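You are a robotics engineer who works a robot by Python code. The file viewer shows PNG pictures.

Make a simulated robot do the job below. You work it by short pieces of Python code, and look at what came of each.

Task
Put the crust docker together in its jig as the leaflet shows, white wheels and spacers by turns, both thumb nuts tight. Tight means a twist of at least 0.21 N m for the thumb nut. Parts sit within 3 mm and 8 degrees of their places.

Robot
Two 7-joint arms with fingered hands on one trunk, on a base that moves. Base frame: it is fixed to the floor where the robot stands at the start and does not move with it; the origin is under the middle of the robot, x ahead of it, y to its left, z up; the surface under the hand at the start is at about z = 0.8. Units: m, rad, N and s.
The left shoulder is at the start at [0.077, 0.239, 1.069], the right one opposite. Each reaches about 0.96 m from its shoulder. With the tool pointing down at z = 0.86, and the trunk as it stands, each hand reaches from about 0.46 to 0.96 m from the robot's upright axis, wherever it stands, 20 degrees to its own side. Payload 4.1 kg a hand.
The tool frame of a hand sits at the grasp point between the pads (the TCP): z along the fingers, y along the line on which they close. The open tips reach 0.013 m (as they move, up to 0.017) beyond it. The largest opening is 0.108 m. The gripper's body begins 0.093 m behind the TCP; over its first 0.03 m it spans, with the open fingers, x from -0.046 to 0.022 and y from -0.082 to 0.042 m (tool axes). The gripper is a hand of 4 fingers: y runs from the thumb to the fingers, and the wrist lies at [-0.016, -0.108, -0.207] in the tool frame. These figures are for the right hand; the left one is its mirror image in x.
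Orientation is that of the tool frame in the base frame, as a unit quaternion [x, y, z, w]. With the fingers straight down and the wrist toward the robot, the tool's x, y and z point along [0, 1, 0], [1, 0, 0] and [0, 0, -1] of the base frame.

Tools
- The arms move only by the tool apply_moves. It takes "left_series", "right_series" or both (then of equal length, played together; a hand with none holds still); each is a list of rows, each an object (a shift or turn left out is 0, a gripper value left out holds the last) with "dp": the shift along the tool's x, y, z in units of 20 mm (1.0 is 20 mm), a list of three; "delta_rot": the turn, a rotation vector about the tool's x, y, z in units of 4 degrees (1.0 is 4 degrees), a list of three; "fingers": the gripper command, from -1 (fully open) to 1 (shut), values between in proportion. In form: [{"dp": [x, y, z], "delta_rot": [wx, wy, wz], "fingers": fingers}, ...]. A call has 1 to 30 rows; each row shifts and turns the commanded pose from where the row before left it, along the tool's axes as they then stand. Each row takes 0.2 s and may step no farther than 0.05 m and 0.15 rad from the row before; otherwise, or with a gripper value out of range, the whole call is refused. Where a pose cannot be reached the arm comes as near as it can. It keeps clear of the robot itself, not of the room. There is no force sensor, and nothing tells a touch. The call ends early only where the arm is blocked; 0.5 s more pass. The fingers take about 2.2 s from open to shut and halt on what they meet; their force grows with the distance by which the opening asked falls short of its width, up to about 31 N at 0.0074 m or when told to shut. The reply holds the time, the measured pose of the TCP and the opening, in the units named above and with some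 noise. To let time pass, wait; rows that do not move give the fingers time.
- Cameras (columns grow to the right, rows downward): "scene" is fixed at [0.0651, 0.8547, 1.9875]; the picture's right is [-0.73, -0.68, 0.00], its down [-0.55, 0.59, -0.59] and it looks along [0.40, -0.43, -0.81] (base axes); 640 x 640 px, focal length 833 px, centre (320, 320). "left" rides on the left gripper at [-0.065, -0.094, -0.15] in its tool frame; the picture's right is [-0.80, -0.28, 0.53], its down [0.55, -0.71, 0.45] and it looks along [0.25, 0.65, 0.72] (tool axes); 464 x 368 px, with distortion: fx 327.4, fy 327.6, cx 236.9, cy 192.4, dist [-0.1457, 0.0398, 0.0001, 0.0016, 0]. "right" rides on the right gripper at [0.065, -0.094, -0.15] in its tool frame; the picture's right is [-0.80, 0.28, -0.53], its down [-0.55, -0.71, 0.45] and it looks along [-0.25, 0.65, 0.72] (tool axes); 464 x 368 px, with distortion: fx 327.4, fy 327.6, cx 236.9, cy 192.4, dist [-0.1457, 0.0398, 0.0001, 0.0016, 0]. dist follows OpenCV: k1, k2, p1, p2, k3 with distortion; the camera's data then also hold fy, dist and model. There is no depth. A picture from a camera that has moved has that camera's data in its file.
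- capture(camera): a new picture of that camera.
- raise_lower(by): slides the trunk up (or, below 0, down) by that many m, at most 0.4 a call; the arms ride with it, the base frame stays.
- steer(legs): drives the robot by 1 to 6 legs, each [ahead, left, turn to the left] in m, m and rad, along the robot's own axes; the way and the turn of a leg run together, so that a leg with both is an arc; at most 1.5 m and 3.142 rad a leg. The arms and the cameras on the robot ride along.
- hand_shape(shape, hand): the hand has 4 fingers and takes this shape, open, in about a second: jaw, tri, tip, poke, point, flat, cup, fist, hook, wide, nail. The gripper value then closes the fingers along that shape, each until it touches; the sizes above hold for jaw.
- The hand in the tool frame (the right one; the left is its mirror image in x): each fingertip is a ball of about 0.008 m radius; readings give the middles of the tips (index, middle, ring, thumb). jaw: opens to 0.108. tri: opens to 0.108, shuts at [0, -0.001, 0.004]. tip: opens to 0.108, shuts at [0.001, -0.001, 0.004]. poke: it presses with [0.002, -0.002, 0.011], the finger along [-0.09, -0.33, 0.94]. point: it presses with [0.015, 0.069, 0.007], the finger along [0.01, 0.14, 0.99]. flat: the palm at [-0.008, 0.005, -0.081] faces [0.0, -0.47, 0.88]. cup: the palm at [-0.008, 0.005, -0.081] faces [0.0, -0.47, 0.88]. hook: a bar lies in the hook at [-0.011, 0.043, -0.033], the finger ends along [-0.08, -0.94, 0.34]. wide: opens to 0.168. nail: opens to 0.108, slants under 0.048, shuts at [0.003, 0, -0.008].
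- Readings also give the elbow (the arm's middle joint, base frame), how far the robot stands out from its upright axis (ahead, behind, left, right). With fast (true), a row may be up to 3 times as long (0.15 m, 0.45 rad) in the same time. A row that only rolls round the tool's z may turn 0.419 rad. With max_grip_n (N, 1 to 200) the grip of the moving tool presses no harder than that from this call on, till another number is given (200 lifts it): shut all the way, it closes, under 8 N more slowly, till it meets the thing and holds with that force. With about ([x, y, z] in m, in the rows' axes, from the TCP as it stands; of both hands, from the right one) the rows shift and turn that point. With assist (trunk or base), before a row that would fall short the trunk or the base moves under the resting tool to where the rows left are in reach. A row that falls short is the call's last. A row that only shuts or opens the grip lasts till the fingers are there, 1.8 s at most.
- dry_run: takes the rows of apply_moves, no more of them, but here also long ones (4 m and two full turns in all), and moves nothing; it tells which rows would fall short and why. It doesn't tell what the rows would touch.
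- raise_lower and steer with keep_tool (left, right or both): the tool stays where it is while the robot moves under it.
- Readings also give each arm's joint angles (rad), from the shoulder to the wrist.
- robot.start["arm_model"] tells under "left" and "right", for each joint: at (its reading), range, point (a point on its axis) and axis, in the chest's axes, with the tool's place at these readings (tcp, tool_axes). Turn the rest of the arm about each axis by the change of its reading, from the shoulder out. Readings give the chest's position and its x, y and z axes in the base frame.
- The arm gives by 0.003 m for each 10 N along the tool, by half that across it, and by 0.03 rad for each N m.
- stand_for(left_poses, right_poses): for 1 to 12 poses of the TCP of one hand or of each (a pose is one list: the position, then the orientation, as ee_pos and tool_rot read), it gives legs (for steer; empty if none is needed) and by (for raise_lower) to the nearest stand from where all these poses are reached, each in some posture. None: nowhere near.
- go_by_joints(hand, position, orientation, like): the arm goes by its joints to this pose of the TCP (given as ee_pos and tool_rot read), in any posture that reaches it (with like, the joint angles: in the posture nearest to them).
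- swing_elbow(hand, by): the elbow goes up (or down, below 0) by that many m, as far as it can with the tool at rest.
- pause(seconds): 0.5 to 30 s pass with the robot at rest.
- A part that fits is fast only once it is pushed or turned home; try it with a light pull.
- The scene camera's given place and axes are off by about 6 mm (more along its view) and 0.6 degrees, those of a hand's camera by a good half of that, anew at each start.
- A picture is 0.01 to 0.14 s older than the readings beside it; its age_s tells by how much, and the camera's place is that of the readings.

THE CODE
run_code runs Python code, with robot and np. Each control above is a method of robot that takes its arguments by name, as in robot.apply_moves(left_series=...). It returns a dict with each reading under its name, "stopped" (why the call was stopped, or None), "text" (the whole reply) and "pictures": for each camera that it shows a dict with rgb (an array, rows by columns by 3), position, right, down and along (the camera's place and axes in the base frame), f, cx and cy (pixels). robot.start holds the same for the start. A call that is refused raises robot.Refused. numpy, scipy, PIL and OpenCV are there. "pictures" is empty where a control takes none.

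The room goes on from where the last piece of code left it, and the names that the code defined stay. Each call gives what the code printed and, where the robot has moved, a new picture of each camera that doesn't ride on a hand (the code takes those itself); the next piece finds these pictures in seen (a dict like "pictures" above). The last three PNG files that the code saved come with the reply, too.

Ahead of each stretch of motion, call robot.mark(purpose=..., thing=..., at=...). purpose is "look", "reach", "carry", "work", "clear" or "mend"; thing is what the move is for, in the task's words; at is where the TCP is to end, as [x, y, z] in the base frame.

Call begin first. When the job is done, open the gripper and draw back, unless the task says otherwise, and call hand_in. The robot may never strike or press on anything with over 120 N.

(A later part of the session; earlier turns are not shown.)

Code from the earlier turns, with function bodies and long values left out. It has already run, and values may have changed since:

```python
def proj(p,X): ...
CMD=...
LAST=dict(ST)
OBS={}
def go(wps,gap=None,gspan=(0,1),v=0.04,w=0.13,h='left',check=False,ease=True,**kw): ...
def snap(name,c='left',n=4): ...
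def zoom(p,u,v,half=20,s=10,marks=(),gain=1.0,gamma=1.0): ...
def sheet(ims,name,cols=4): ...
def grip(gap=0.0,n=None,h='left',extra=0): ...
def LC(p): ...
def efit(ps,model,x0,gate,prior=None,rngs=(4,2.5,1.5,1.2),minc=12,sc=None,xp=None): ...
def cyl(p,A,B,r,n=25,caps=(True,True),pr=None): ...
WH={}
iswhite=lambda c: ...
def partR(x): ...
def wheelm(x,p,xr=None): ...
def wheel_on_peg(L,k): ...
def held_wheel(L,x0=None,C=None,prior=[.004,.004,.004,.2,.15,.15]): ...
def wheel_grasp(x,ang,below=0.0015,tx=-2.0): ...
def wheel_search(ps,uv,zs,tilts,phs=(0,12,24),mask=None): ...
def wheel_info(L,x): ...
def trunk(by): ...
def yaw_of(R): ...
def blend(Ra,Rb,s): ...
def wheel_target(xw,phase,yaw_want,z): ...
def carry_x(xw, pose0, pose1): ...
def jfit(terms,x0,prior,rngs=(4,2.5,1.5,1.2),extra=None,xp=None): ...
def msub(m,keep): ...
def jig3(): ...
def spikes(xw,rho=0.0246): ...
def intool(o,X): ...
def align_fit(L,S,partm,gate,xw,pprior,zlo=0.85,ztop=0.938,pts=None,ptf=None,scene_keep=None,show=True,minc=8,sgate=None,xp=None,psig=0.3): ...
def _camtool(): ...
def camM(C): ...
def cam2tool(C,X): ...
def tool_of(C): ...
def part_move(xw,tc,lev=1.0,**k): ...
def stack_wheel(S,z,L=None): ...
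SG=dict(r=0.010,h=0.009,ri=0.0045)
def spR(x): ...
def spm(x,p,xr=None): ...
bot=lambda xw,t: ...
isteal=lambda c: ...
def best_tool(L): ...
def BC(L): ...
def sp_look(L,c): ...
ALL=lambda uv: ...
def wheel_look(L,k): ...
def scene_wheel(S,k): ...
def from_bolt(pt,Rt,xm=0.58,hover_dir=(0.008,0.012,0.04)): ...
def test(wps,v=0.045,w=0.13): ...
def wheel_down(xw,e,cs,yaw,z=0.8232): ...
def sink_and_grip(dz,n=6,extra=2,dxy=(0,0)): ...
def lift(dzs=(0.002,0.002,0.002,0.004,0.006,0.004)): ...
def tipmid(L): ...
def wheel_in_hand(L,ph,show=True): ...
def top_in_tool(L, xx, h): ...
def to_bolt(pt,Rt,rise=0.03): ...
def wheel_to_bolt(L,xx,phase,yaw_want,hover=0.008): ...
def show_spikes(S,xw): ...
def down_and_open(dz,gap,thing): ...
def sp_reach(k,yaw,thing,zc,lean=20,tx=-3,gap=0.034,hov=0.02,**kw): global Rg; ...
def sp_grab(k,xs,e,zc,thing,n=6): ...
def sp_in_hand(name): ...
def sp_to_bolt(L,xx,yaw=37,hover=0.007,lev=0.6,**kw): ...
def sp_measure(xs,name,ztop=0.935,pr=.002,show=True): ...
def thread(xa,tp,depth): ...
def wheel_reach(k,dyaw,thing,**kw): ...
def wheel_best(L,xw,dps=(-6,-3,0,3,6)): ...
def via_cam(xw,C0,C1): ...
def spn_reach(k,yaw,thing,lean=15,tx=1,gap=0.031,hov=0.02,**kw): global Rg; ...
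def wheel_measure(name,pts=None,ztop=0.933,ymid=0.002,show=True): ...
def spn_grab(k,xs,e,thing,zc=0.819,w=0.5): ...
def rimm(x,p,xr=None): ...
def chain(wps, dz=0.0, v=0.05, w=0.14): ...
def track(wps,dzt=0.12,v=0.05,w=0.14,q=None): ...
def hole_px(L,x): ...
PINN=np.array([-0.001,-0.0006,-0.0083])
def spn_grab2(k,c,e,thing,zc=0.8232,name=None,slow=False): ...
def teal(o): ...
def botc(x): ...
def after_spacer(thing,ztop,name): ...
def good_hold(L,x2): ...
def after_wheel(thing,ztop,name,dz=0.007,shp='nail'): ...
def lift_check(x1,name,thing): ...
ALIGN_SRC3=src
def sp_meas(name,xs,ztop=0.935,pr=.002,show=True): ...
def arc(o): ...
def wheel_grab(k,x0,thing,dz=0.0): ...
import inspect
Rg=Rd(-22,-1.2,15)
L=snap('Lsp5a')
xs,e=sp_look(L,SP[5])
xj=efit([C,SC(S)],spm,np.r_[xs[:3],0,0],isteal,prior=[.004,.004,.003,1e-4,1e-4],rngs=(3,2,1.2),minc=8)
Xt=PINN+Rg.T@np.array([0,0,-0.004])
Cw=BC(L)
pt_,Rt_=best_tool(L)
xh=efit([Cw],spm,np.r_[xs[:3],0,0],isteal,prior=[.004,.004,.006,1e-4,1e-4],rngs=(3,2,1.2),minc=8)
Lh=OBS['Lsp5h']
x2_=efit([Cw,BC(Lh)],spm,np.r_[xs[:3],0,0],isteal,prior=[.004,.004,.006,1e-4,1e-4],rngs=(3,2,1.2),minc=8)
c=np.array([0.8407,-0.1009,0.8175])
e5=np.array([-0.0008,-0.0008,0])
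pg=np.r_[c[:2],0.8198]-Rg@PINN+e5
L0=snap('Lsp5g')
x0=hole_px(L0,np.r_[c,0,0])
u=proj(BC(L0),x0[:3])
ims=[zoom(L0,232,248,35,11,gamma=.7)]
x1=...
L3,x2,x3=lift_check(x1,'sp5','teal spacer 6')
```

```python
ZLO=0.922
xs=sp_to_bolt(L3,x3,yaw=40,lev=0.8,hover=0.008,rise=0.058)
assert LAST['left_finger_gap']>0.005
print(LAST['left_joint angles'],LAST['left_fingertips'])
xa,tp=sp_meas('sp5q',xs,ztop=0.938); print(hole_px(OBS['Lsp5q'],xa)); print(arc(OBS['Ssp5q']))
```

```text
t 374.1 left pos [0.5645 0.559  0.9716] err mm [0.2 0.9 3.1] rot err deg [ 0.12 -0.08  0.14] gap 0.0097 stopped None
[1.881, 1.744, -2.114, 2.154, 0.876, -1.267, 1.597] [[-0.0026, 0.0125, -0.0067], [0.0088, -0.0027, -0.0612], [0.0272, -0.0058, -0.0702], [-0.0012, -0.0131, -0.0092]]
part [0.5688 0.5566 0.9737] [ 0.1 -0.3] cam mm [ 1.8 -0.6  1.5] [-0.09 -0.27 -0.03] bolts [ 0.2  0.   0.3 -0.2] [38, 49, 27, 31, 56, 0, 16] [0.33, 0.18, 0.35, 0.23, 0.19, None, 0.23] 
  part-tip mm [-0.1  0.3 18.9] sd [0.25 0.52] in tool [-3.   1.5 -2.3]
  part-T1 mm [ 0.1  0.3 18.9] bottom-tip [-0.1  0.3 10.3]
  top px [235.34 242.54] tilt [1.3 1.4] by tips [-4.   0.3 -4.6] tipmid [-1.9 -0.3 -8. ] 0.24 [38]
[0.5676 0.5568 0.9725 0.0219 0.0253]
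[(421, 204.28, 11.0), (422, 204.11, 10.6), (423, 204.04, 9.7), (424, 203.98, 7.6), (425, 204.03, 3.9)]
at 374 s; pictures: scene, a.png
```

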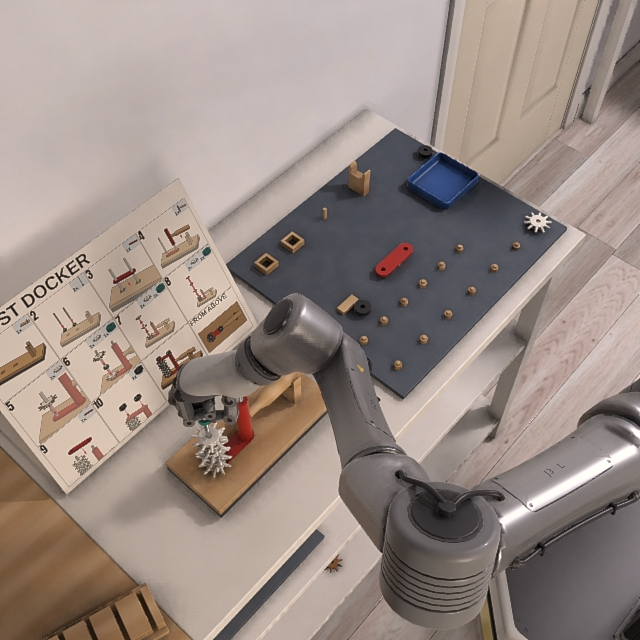

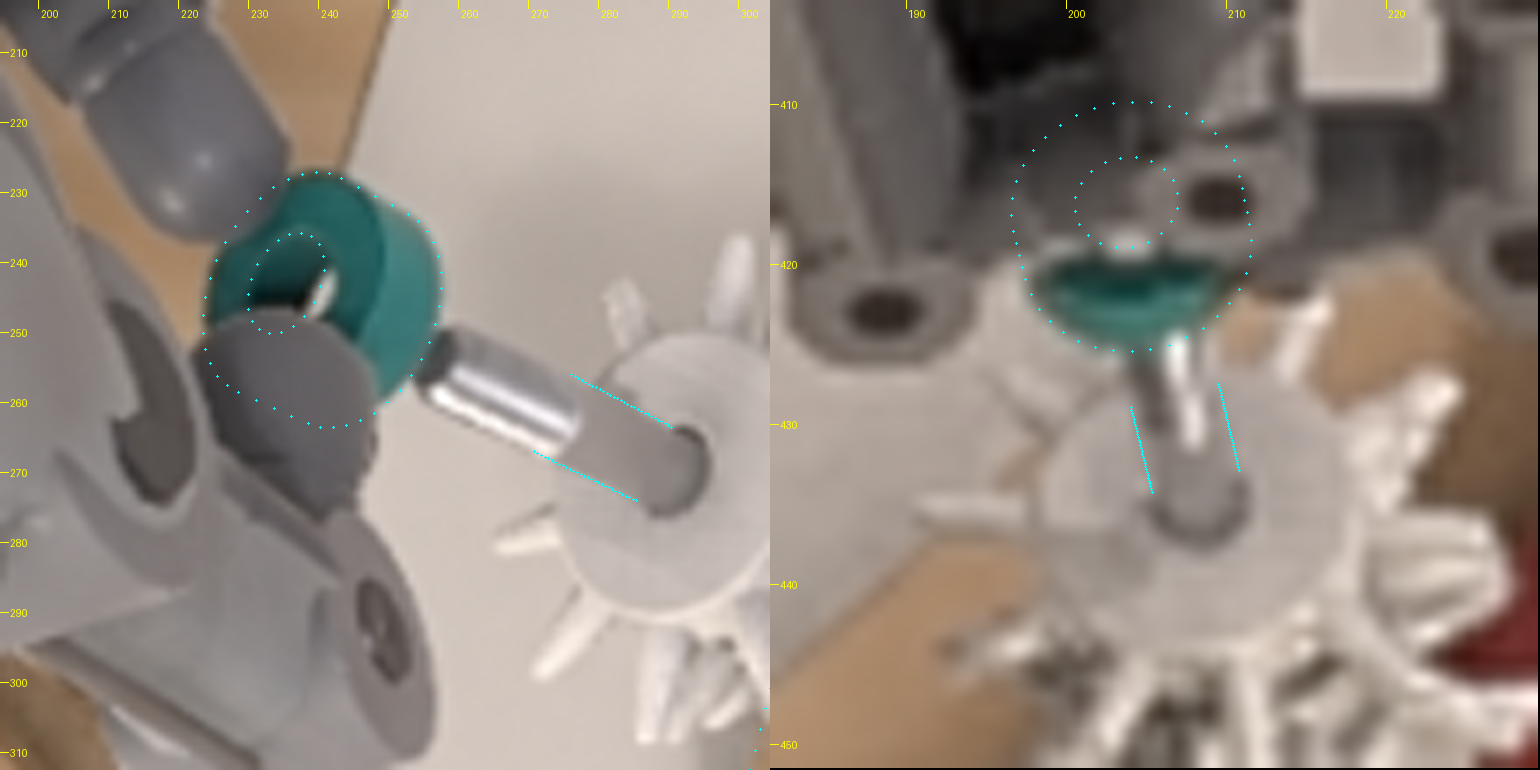

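```python
xs=part_move(xa,tp+[0,0,SG['h']+0.0015],lev=0.0,v=0.006)
xa,tp=sp_meas('sp5r',xs,ztop=0.938); print(hole_px(OBS['Lsp5r'],xa)); print(arc(OBS['Ssp5r']),LAST['left_fingertips'])
```

```text
t 375.0 left pos [0.5634 0.558  0.9617] err mm [-1.1  0.2  1.9] rot err deg [ 0.28 -0.05  0.35] gap 0.0097 stopped None
part [0.5682 0.5569 0.965 ] [0.4 0. ] cam mm [ 0.4 -0.7  0.9] [-0.23 -0.16 -0.06] bolts [ 0.1  0.  -0.  -1.2] [40, 60, 25, 32, 54, 0, 16] [0.23, 0.16, 0.4, 0.3, 0.18, None, 0.13] 
  part-tip mm [-0.6  0.6 10.2] sd [0.22 0.52] in tool [-2.7  2.3 -1.3]
  part-T1 mm [-0.5  0.6 10.2] bottom-tip [-0.6  0.7  1.6]
  top px [235.42 242.59] tilt [2.1 0.5] by tips [-4.1  0.2 -4.7] tipmid [-1.9 -0.3 -8. ] 0.19 [37]
[0.5675 0.557  0.9628 0.0369 0.0083]
[(424, 205.59, 10.3), (425, 205.44, 11.2), (426, 205.27, 10.7), (427, 205.19, 9.1), (428, 205.07, 6.2)] [[-0.0026, 0.0125, -0.0067], [0.0088, -0.0027, -0.0612], [0.0272, -0.0058, -0.0702], [-0.0012, -0.0131, -0.0092]]
at 375 s; pictures: scene, a.png
```

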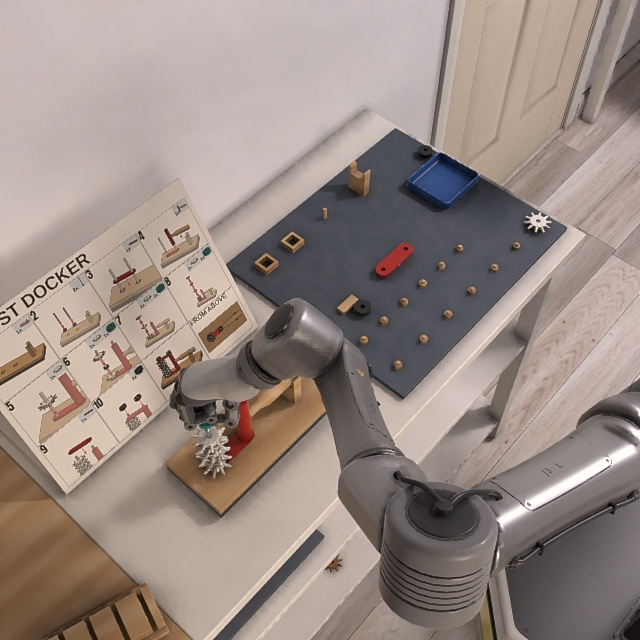

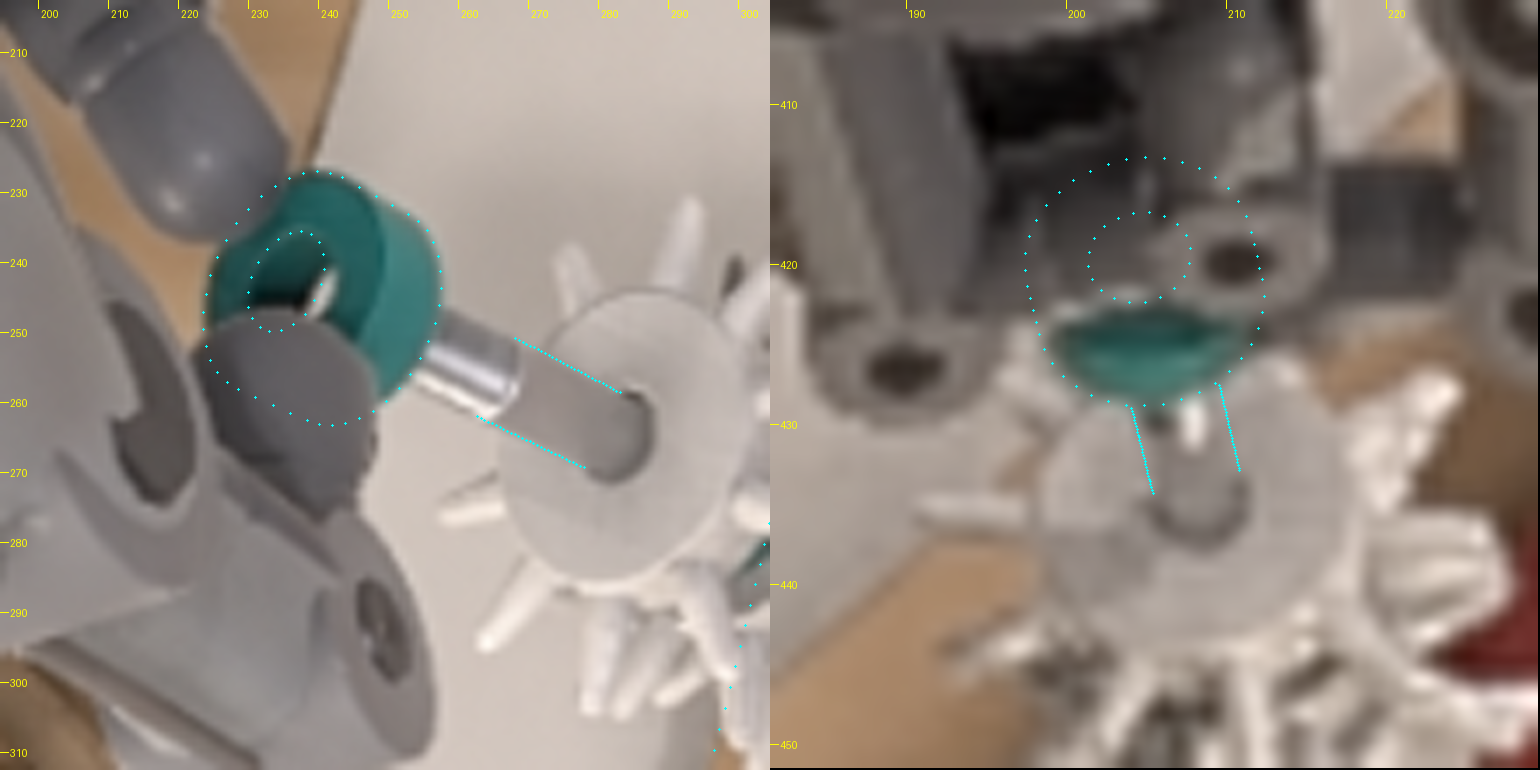

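```python
tgt=xa[:3]+np.array([0.0005,-0.0004,0])
xx=thread(xa,tgt,0.013)
L=snap('Lsp5s'); S=snap('Ssp5s','scene'); x4=hole_px(L,xx); print(LAST['left_finger_gap'])
sheet([zoom(S,208,430,30,13,gamma=.8),zoom(L,245,250,39,10,gamma=.7)],'b.png')
```

```text
t 376.3 left pos [0.5648 0.5565 0.949 ] err mm [-0.2 -0.9  2.2] rot err deg [ 0.14 -0.36  0.32] gap 0.0097 stopped None
  tips [-0.0026, 0.0125, -0.0067] [-0.0012, -0.0131, -0.0092]
  top px [235.3  242.49] tilt [0.8 1.6] by tips [-4.   0.3 -4.6] tipmid [-1.9 -0.3 -8. ] 0.15 [32]
0.0097
at 376 s; pictures: scene, b.png
```

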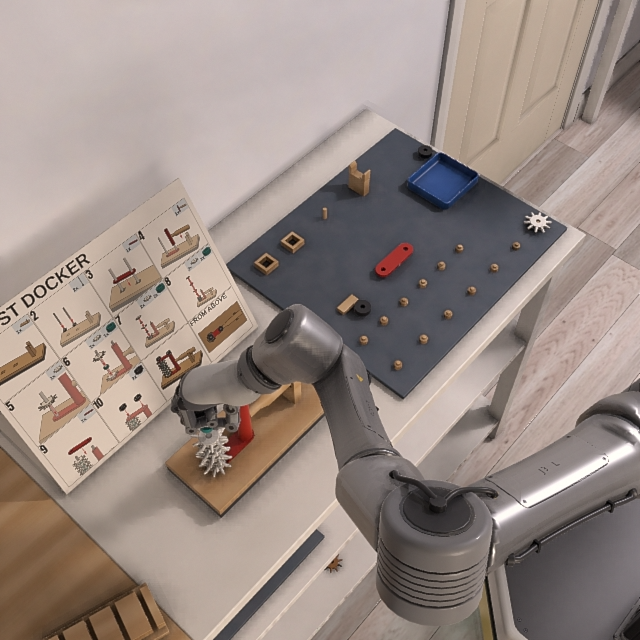

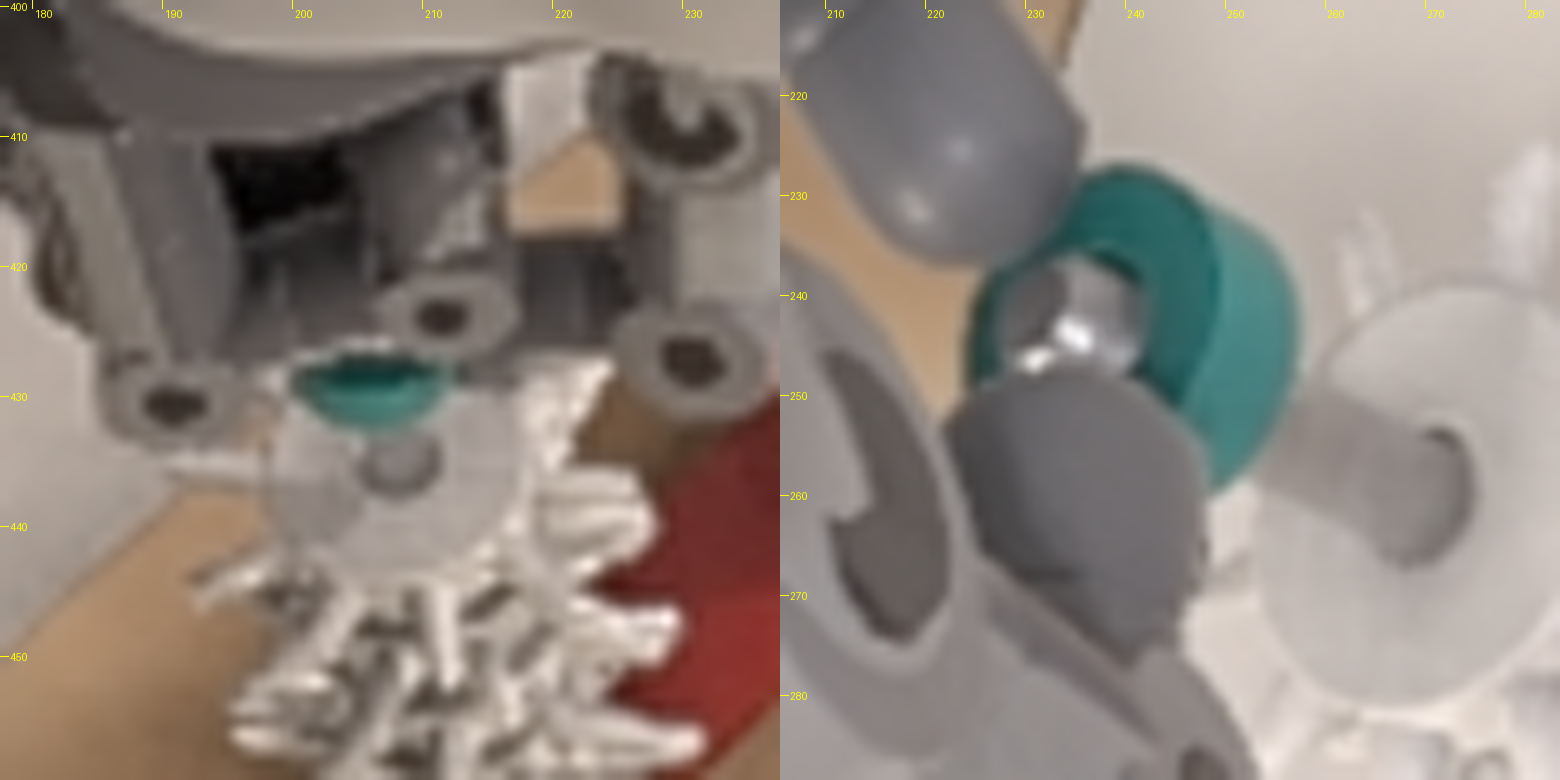

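```python
after_spacer('teal spacer 6',0.9275,'sp5t')
import dis
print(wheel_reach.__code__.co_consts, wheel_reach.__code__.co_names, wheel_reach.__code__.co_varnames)
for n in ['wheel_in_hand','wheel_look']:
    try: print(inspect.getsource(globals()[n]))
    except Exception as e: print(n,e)
```

```text
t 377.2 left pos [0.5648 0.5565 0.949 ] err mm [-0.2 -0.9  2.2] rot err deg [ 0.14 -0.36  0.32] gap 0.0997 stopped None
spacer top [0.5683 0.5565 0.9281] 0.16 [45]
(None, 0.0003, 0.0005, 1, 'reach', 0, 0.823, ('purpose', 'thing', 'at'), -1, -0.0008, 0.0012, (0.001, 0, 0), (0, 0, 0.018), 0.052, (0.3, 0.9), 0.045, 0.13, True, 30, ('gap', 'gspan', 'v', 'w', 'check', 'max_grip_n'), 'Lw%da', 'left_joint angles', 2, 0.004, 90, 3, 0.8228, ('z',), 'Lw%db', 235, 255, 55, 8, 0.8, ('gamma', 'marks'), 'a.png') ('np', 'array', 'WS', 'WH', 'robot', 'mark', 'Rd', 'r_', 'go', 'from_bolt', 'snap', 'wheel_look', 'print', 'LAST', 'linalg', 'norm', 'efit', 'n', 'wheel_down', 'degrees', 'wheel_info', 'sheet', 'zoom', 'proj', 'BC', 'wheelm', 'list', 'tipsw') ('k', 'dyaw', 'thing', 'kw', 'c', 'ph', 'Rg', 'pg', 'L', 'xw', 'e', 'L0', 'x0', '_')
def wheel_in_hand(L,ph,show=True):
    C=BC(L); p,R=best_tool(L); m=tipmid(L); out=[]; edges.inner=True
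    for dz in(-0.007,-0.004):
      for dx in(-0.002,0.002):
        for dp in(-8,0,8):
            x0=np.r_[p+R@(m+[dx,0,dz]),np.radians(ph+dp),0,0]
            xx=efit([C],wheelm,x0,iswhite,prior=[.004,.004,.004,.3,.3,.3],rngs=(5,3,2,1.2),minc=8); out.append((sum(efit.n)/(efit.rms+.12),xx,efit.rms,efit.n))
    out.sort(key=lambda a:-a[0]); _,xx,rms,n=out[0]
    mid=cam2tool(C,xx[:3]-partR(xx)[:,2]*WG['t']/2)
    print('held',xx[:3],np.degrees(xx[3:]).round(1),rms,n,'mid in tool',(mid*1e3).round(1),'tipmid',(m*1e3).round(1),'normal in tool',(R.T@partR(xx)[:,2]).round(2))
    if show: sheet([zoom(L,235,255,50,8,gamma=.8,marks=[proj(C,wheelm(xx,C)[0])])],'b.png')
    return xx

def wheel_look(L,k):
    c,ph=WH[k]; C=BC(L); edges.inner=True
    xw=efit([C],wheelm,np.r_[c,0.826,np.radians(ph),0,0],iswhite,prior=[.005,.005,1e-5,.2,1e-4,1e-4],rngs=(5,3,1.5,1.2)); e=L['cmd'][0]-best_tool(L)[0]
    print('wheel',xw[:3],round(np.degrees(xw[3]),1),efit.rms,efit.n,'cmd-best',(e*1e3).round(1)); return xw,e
at 377 s; pictures: scene, b.png
```

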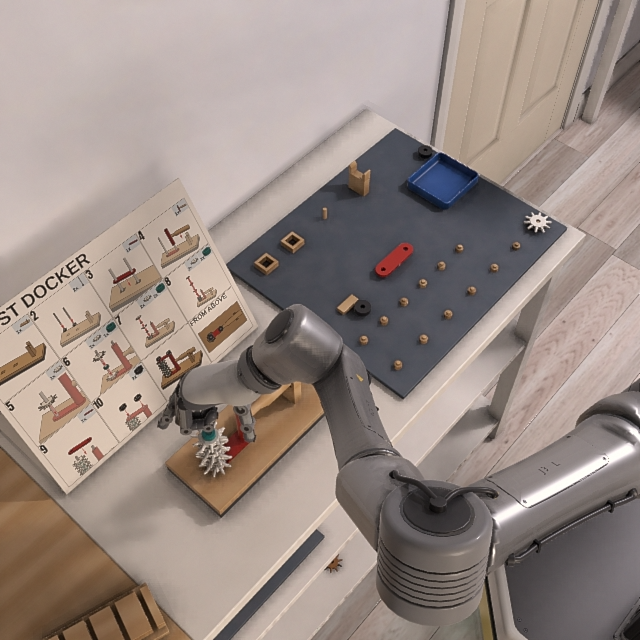

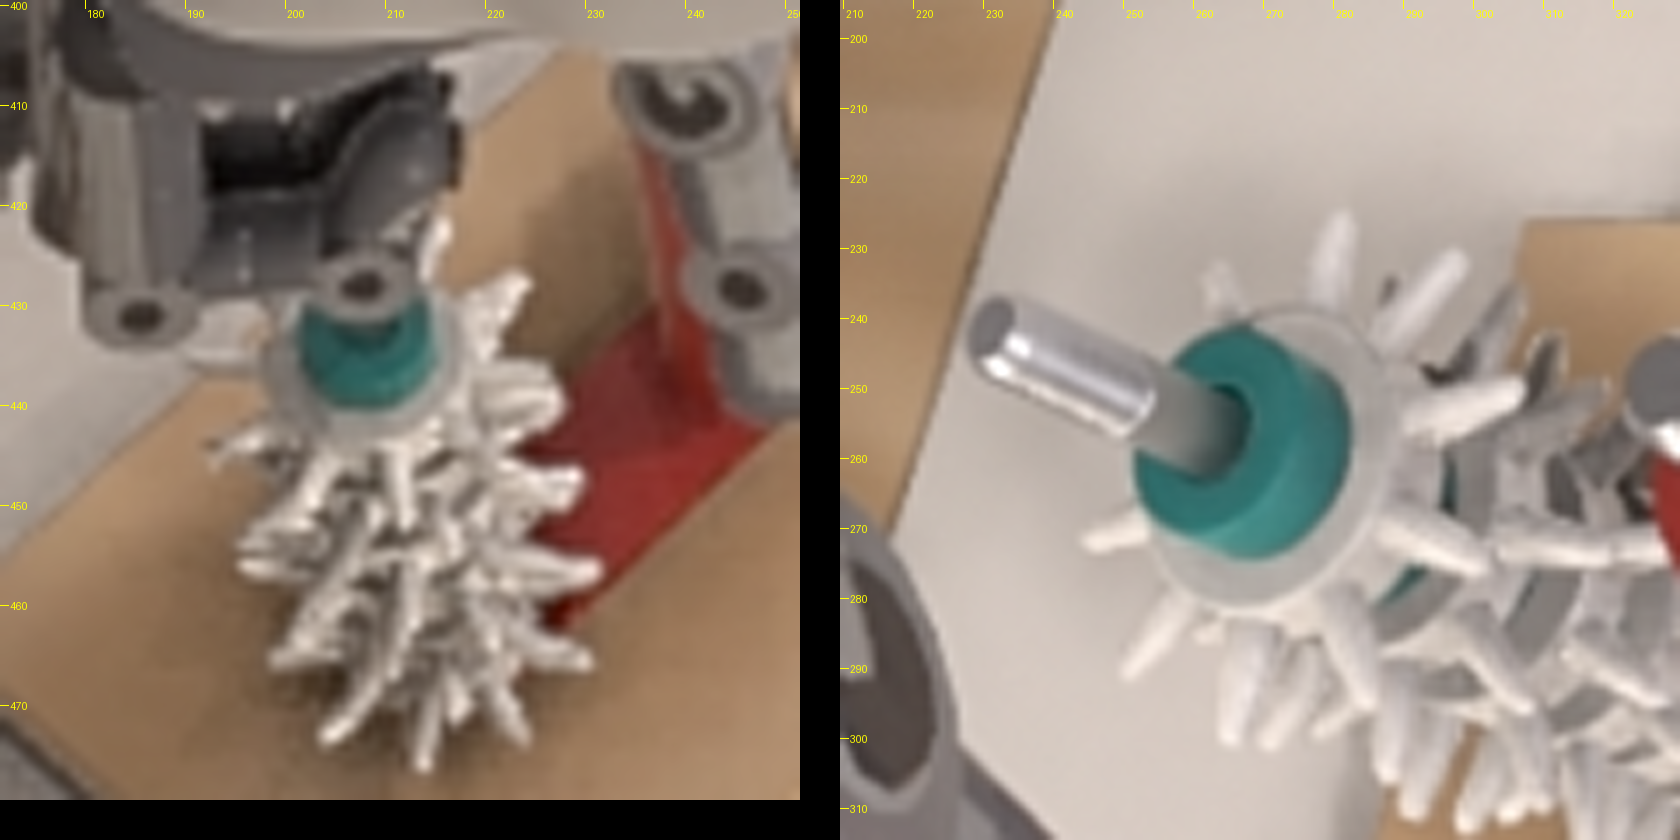

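```python
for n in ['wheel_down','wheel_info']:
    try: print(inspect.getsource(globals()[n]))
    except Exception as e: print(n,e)
for k in ['Lw2e','Lw2f','Lw2g','Lw2i','Lsp5h','Lsp5a','Lsp5g','Lsp5m','Lsp5o','Lsp5p','Lsp5q','Lsp5r','Lsp5s','Lsp5t']:
    o=OBS[k]; pc,_=tool_of(LC(o)); pe=np.array(o['rd']['left_ee_pos']); print(k,((pc-o['cmd'][0])*1e3).round(1),((pe-o['cmd'][0])*1e3).round(1))
print(WH[1])
dis.dis(wheel_reach)
```

```text
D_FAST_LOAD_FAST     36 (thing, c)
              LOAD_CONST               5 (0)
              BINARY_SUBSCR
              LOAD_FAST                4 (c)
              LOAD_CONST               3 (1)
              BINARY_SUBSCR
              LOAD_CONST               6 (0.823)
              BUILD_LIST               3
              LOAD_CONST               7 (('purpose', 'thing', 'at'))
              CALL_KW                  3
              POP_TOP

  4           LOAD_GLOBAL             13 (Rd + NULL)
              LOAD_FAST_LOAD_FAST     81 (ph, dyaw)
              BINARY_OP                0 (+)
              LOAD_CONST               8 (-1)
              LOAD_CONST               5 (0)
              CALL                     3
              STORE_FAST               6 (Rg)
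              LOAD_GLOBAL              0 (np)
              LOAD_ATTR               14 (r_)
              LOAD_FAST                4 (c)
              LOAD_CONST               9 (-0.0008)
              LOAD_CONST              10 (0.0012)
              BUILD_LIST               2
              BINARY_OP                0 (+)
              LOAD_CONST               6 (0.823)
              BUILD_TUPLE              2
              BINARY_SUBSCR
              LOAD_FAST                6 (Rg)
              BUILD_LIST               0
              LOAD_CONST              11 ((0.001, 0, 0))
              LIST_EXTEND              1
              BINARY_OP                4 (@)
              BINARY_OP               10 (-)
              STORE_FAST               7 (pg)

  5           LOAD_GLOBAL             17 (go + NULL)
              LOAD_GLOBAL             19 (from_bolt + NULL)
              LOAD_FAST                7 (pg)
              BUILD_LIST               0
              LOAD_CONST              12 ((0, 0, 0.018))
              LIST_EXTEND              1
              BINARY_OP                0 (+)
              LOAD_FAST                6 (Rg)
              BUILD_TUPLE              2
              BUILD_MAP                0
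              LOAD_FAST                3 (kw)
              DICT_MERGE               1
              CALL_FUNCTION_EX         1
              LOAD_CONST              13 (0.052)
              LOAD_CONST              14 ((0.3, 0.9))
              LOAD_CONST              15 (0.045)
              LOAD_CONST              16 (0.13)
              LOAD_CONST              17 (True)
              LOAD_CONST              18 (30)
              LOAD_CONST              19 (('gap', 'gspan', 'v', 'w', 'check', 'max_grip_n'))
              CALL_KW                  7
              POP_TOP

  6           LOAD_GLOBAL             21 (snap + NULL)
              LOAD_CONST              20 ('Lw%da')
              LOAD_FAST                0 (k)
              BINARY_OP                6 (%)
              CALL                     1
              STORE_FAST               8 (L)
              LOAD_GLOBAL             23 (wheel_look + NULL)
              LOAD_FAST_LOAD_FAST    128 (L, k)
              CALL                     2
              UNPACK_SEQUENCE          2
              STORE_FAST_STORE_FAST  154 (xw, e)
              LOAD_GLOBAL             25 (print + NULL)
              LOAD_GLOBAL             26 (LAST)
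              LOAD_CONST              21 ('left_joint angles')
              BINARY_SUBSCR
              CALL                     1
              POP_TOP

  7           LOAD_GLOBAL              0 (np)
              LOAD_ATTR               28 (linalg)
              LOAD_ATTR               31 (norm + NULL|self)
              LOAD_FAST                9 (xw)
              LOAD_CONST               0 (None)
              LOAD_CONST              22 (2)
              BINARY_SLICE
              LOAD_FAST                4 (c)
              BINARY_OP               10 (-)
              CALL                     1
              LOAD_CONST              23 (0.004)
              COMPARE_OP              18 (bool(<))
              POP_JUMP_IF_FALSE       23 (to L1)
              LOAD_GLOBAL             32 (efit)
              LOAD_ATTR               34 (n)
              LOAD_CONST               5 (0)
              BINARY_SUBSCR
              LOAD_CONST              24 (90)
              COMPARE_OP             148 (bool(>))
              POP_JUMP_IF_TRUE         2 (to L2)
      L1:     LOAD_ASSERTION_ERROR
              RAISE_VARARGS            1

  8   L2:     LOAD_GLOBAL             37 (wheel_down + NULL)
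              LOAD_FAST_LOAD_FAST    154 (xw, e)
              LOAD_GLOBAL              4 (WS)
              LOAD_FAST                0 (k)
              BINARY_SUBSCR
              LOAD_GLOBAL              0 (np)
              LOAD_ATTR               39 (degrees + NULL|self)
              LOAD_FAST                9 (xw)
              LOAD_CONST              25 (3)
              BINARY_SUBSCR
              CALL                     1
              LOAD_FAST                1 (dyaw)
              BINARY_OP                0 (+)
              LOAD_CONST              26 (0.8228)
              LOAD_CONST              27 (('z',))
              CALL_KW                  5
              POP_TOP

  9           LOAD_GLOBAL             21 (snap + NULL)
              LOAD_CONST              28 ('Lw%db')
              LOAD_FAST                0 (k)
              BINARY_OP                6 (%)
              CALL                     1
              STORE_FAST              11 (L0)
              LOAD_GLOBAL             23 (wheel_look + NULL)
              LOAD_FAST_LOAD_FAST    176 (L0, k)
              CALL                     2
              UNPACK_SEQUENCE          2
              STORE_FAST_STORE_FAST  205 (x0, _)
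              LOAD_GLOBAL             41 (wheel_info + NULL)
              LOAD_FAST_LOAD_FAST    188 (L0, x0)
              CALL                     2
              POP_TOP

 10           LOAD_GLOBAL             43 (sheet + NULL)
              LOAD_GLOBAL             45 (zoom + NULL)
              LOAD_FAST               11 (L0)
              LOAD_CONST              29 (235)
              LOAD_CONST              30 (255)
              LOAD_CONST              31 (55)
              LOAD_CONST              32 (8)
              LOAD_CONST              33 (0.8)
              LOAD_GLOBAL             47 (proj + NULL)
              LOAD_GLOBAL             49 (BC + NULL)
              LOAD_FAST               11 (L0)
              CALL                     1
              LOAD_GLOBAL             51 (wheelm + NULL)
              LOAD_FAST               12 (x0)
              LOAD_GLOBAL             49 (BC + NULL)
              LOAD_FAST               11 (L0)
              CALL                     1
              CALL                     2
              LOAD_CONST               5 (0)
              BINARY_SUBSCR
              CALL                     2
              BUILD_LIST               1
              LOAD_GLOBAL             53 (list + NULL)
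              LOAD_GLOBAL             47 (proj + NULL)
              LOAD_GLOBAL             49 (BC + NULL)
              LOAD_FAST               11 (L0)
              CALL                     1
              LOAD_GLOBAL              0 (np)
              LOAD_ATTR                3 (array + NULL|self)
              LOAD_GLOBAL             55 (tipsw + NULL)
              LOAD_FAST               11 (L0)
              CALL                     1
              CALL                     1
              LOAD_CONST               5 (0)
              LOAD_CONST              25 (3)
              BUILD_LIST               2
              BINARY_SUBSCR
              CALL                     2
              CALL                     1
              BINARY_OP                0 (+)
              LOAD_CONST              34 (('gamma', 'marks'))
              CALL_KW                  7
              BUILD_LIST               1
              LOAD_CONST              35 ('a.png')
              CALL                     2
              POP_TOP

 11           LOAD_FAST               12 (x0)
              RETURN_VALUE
at 377 s; pictures: none, as the robot has not moved
```

```python
for k in ['Lw2a','Lw2b','Lw2e','Lw2f','Lw2g','Lw2i','Lsp5h','Lsp5a','Lsp5g','Lsp5m','Lsp5o','Lsp5p','Lsp5q','Lsp5r','Lsp5s','Lsp5t']:
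    o=OBS[k]; pc,_=tool_of(LC(o)); pe=np.array(o['rd']['left_ee_pos']); print(k,((pc-o['cmd'][0])*1e3).round(1),((pe-o['cmd'][0])*1e3).round(1))
print(WH[1])
```

```text
Lw2a [3.5 0.3 0.6] [ 2.4 -0.1  0.3]
Lw2b [ 1.3 -0.3  1.6] [2.8 0.2 1.5]
Lw2e [-0.8  1.4 -0.1] [ 0.5  1.  -1.8]
Lw2f [-0.1  1.7 -0.1] [ 0.2  0.3 -0.2]
Lw2g [0.6 1.1 1.3] [-0.3  0.7  2.5]
Lw2i [0.  1.4 1.1] [1.1 0.2 1. ]
Lsp5h [1.9 1.5 3. ] [2.1 1.4 2.9]
Lsp5a [0.8 0.4 4. ] [1.  1.6 3.8]
Lsp5g [1.3 2.2 2.9] [0.9 2.1 2.2]
Lsp5m [1.5 1.6 4. ] [1.7 1.1 4. ]
Lsp5o [1.4 2.7 2.5] [0.9 2.  3.4]
Lsp5p [ 1.2 -0.6  2.4] [ 1.8 -0.1  2.3]
Lsp5q [-0.5  0.8  1.7] [0.2 0.9 3.1]
Lsp5r [-0.2  0.5  3.2] [-1.1  0.2  1.9]
Lsp5s [-0.1  2.   2.9] [-0.2 -0.9  2.2]
Lsp5t [-0.2  2.   3. ] [-0.2 -0.9  2.2]
(array([ 0.4922, -0.2025]), 7.2)
at 377 s; pictures: none, as the robot has not moved
```

```python
CMD['left'][0]=CMD['left'][0]+[0,0,0.002]
x0=wheel_reach(1,-18,'white wheel 7')
print(proj(BC(OBS['Lw1b']),x0[:3]))
```

```text
t 382.4 left pos [ 0.4915 -0.199   0.8396] err mm [ 1.6  0.3 -1.4] rot err deg [ 0.15 -0.24  0.09] gap 0.0517 stopped None
wheel [ 0.4915 -0.1979  0.826 ] 7.3 0.14 [136] cmd-best [-1.3  0.2  1.3]
[1.847, 0.202, -1.785, 1.984, 0.923, -1.302, 2.19]
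t 383.5 left pos [ 0.4904 -0.1989  0.8237] err mm [0.8 0.6 0.9] rot err deg [ 0.17 -0.07  0.01] gap 0.0516 stopped None
[[0.0007, 0.034, 0.0042], [0.0096, -0.0036, -0.0503], [0.0267, -0.008, -0.0605], [0.0042, -0.0342, 0.0028]]
wheel [ 0.4904 -0.1981  0.826 ] 7.2 0.16 [131] cmd-best [-0.9  0.  -0.5]
mid [ 0.4904 -0.1981  0.8223] normal [-0. -0.  1.] tips in wheel frame [array([ 32.6, -10.5,  -2.2]), array([-31.3,  13.7,  -2. ])]
low spikes [[0.466, -0.2012, 0.8223], [0.4724, -0.215, 0.8223], [0.4688, -0.1863, 0.8223]]
[230.1017 249.1752]
at 384 s; pictures: scene, a.png
```

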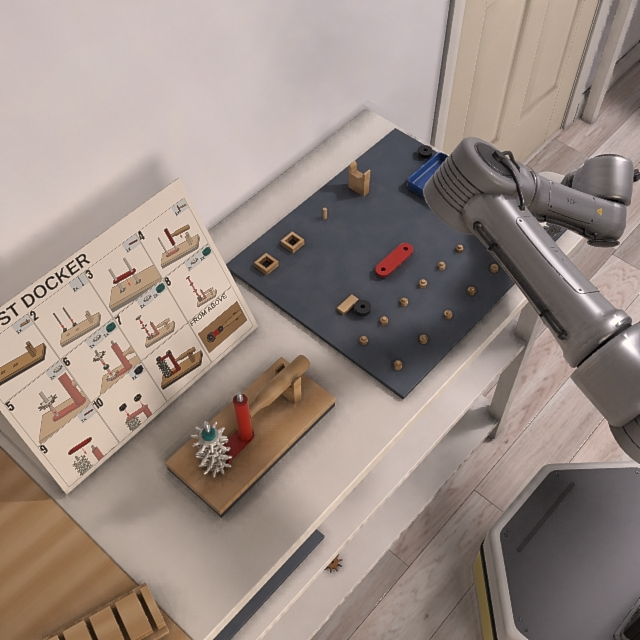

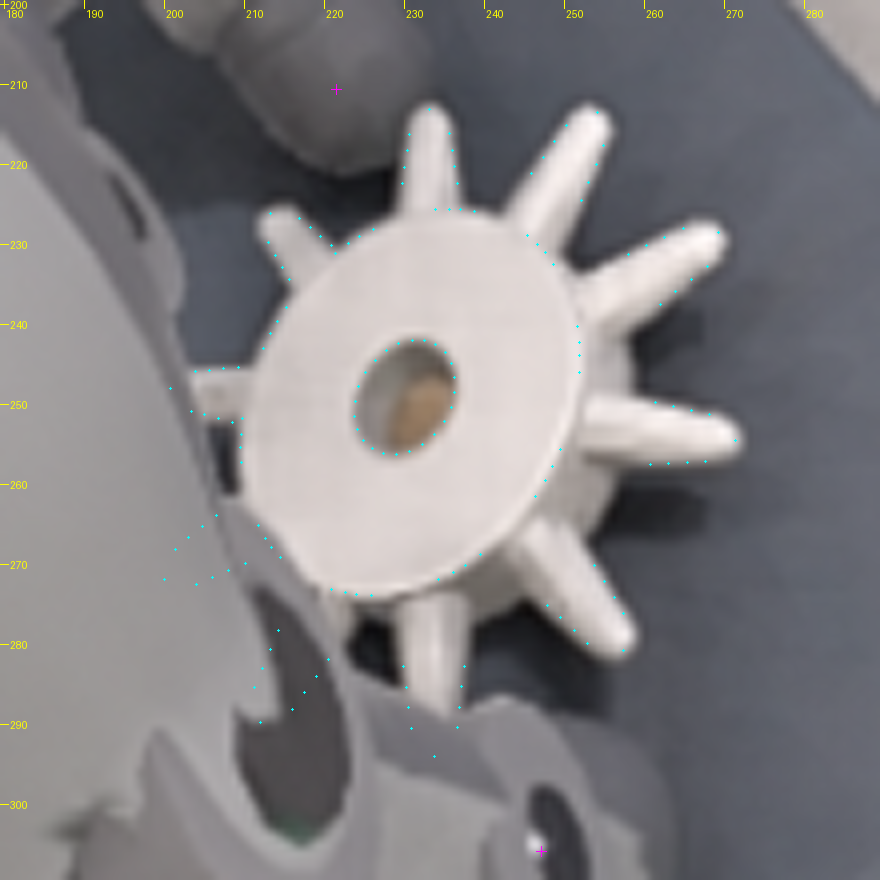

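```python
L,x2=wheel_grab(1,x0,'white wheel 7',dz=0.0004)
print(good_hold(L,x2))
```

```text
t 385.4 left pos [ 0.4901 -0.1989  0.8238] err mm [0.5 0.6 1.4] rot err deg [ 0.11  0.18 -0.15] gap 0.0307 stopped None
  tips [0.0004, 0.0204, 0.0039] [0.0021, -0.0266, 0.003]
t 386.9 left pos [ 0.4916 -0.2004  0.8413] err mm [ 2.  -0.9 -1.1] rot err deg [ 0.24 -0.16 -0.15] gap 0.0293 stopped None
  tips [0.0004, 0.0204, 0.0039] [0.0017, -0.0257, 0.003]
held [ 0.4884 -0.199   0.8478] [ 5.1  3.2 -0.6] 0.15 [115] mid in tool [ 0.6 -2.3 -2.3] tipmid [ 1.  -2.6  3.4] normal in tool [-0.05  0.02 -1.  ]
True
at 387 s; pictures: scene, b.png
```

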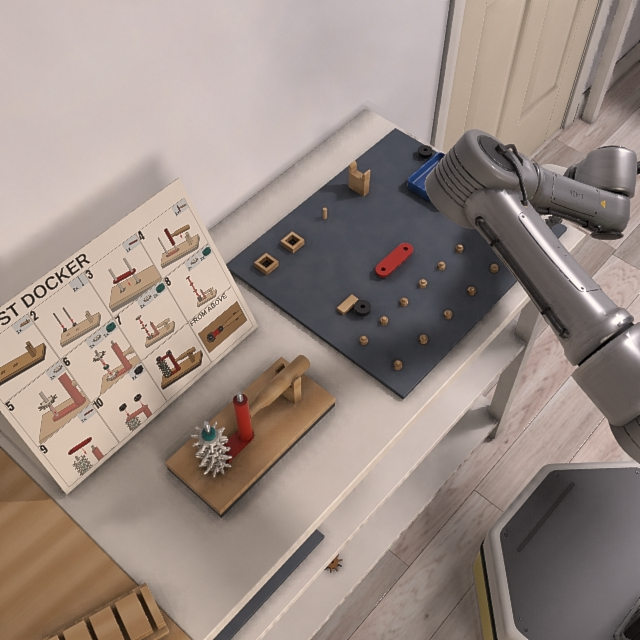

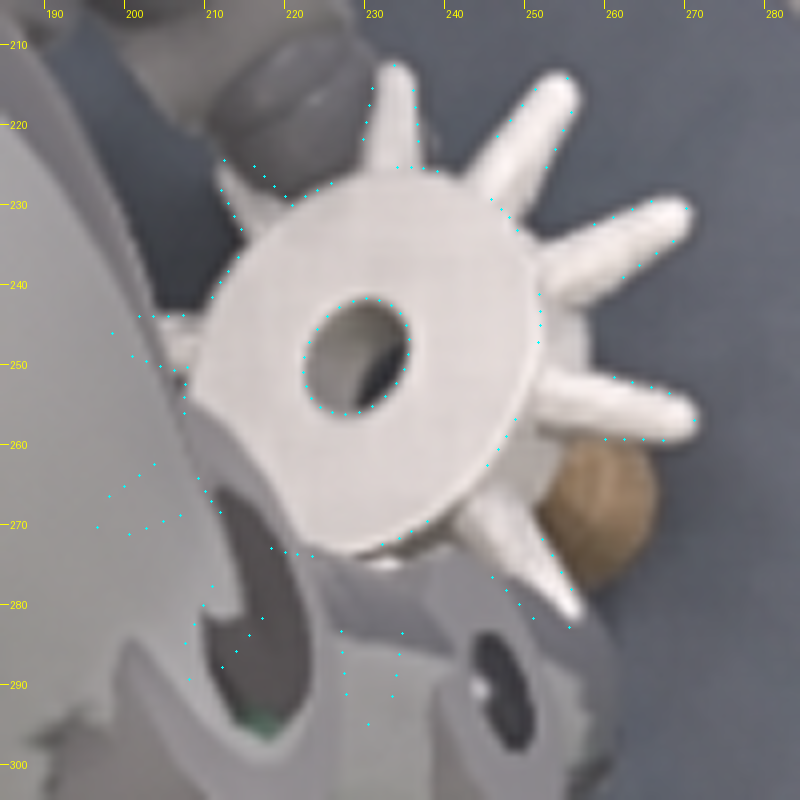

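```python
HELD=(x2.copy(),BC(L)); ZLO=0.931
xs=wheel_to_bolt(L,x2,22,40,hover=0.007)
print(LAST['left_joint angles'])
xa,tp=wheel_measure('w1e',ztop=0.939)
```

```text
yaw 42.285524318718224 Xt [ 0.0002 -0.0026 -0.0065]
t 391.9 left pos [0.5694 0.5581 0.9628] err mm [-0.9  1.6 -0.8] rot err deg [ 0.13 -0.01  0.05] gap 0.0291 stopped None
[1.754, 1.819, -1.953, 2.101, 1.028, -1.075, 1.581]
part [0.5675 0.5588 0.9692] [58.   0.9  0.3] cam mm [-1.1  0.9  1.7] [-0.32 -0.74  0.07] bolts [ 1.2 -0.5 -1.7  0.3] [106, 48, 22, 36, 59, 0] [0.41, 0.19, 0.65, 0.09, 0.16, None] [-0.1]
  part-tip mm [-2.3  3.  14.4] sd [0.27 0.72] in tool [ 1.1 -0.6 -4.5]
  part-T1 mm [-1.2  2.5 14.4] tipmid -0.0026499999999999996
[[201.5, 436.2], [212.4, 433.7], [191.6, 432.7], [219.9, 426.1]]
at 392 s; pictures: scene, a.png, b.png
```

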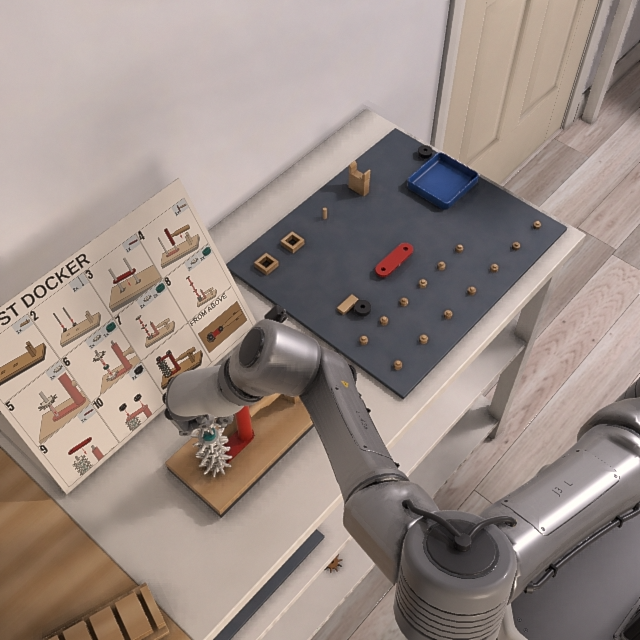

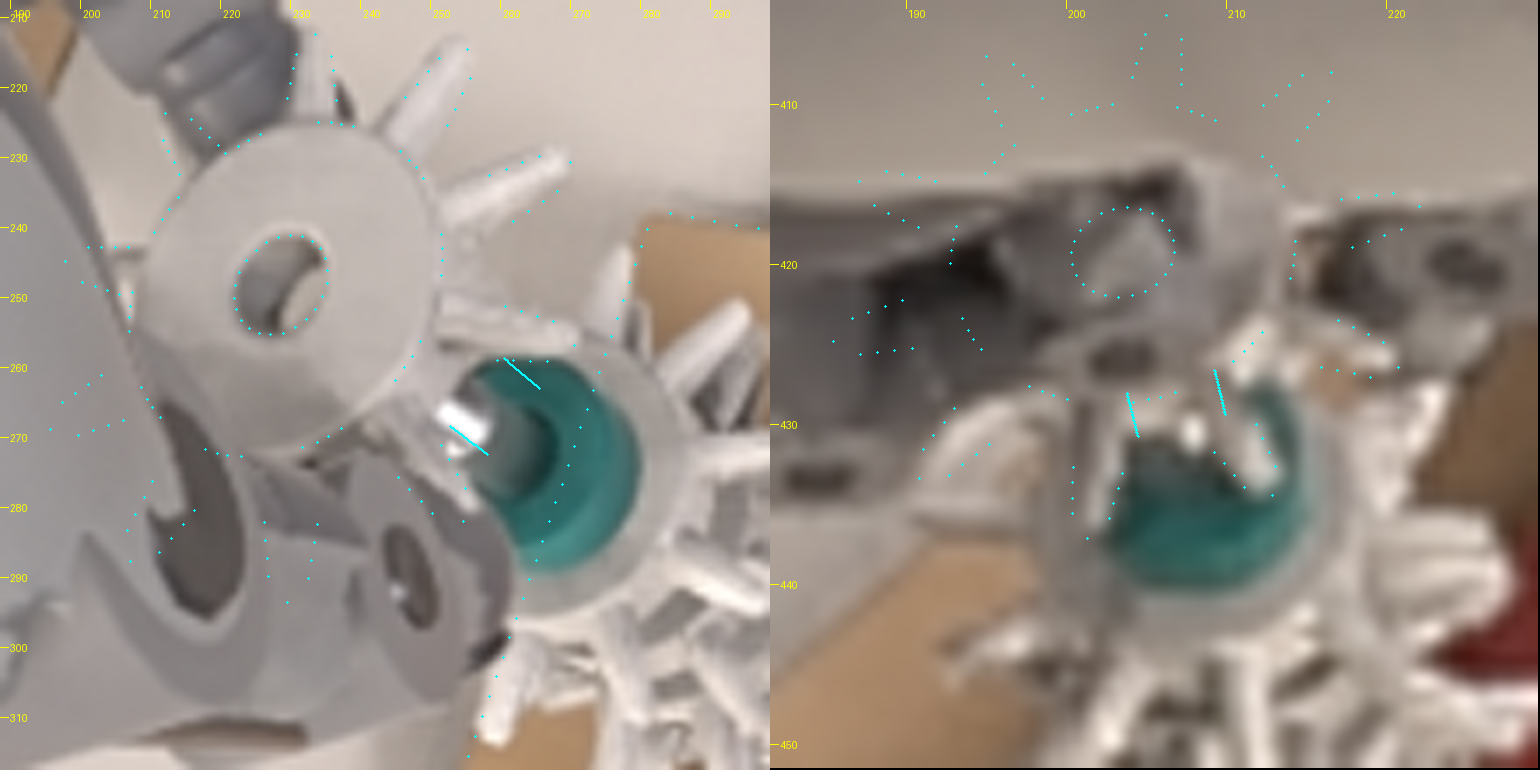

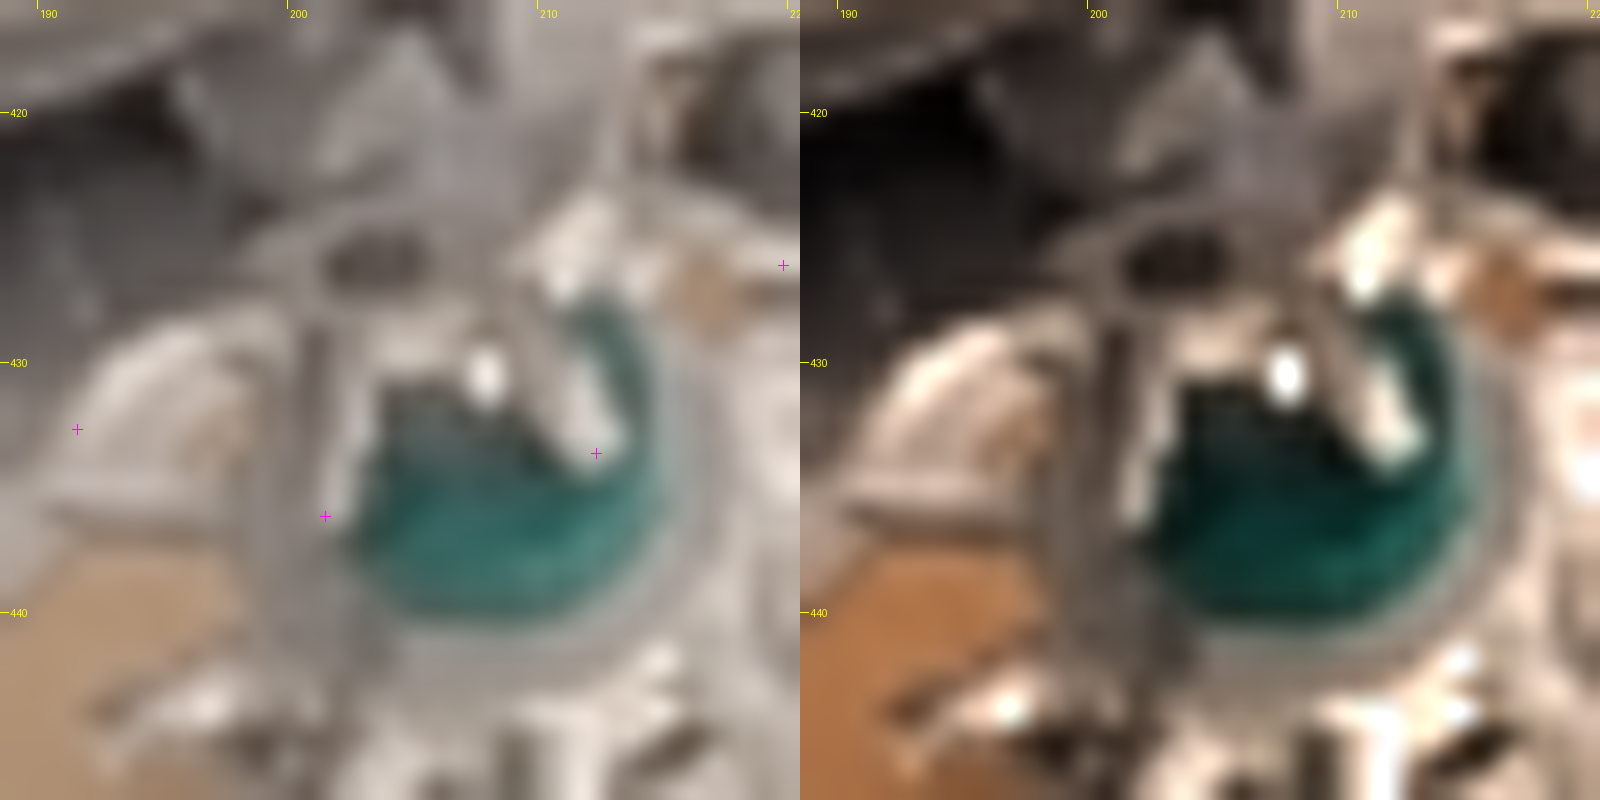

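```python
src=ALIGN_SRC3.replace("    if scene_keep is not None:","    if EXTRA: terms+=[(camf,(lambda x,p,m=m:m(at,at2,x,p)),g_,mc,sg_) for m,g_,mc,sg_ in EXTRA]\n    if scene_keep is not None:")
src=src.replace("(camf,rod,anyc,6,0.3)","(camf,rod,anyc,RODC,0.3)")
ALIGN_SRC4=src; exec(src)
RODC=400
EXTRA=[(lambda at,at2,x,p:spm(np.r_[at(x,0.928),0,0],p),isteal,8,0.5)]
xa,tp=wheel_measure('w1e',ztop=0.939,show=False)
xb,tp=wheel_measure('w1e',pts=[(201.7,436.0),(212.3,433.5),(191.5,433.0)],ztop=0.939,show=False)
L=OBS['Lw1e']; C=align_fit.C
print('ym',cam2tool(C,xb[:3]-partR(xb)[:,2]*0.004)[1]-tipmid(L)[1])
sheet([zoom(L,260,268,30,26,gamma=.8,marks=[proj(C,spm(np.r_[tp[:2],0.928,0,0],C)[0]),proj(C,cyl(C,np.r_[tp[:2],0.928],tp,0.004)[0]),proj(C,wheelm(xb,C)[0])])],'a.png')
```

```text
part [0.5693 0.5583 0.9687] [57.9  0.9  0.4] cam mm [0.7 0.5 1.1] [-0.15 -0.25 -0.01] bolts [ 0.2 -0.1 -0.3 -0.3] [106, 0, 25, 36, 62, 0, 42] [0.37, None, 0.72, 0.08, 0.09, None, 0.22] [-0.1]
  part-tip mm [ 0.4  2.2 13.9] sd [0.27 0.53] in tool [ 1.1 -0.6 -4.5]
  part-T1 mm [ 0.6  2.  13.9] tipmid -0.0026499999999999996
part [0.5687 0.5585 0.9679] [58.3  0.1  0.5] cam mm [0.3 0.8 0.3] [-0.06 -0.49  0.05] bolts [-0.2 -0.2 -0.8 -0.3] [106, 0, 25, 36, 60, 0, 42] [0.37, None, 0.55, 0.08, 0.11, None, 0.27] [-0.3  0.  -0.1 -0.1 -0.  -0.4]
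  part-tip mm [ 0.2  2.4 13.1] sd [0.24 0.31] in tool [ 1.1 -0.9 -4.6]
  part-T1 mm [ 0.   2.2 13.1] tipmid -0.0026499999999999996
ym 0.0016486580557761032
at 392 s; pictures: a.png
```

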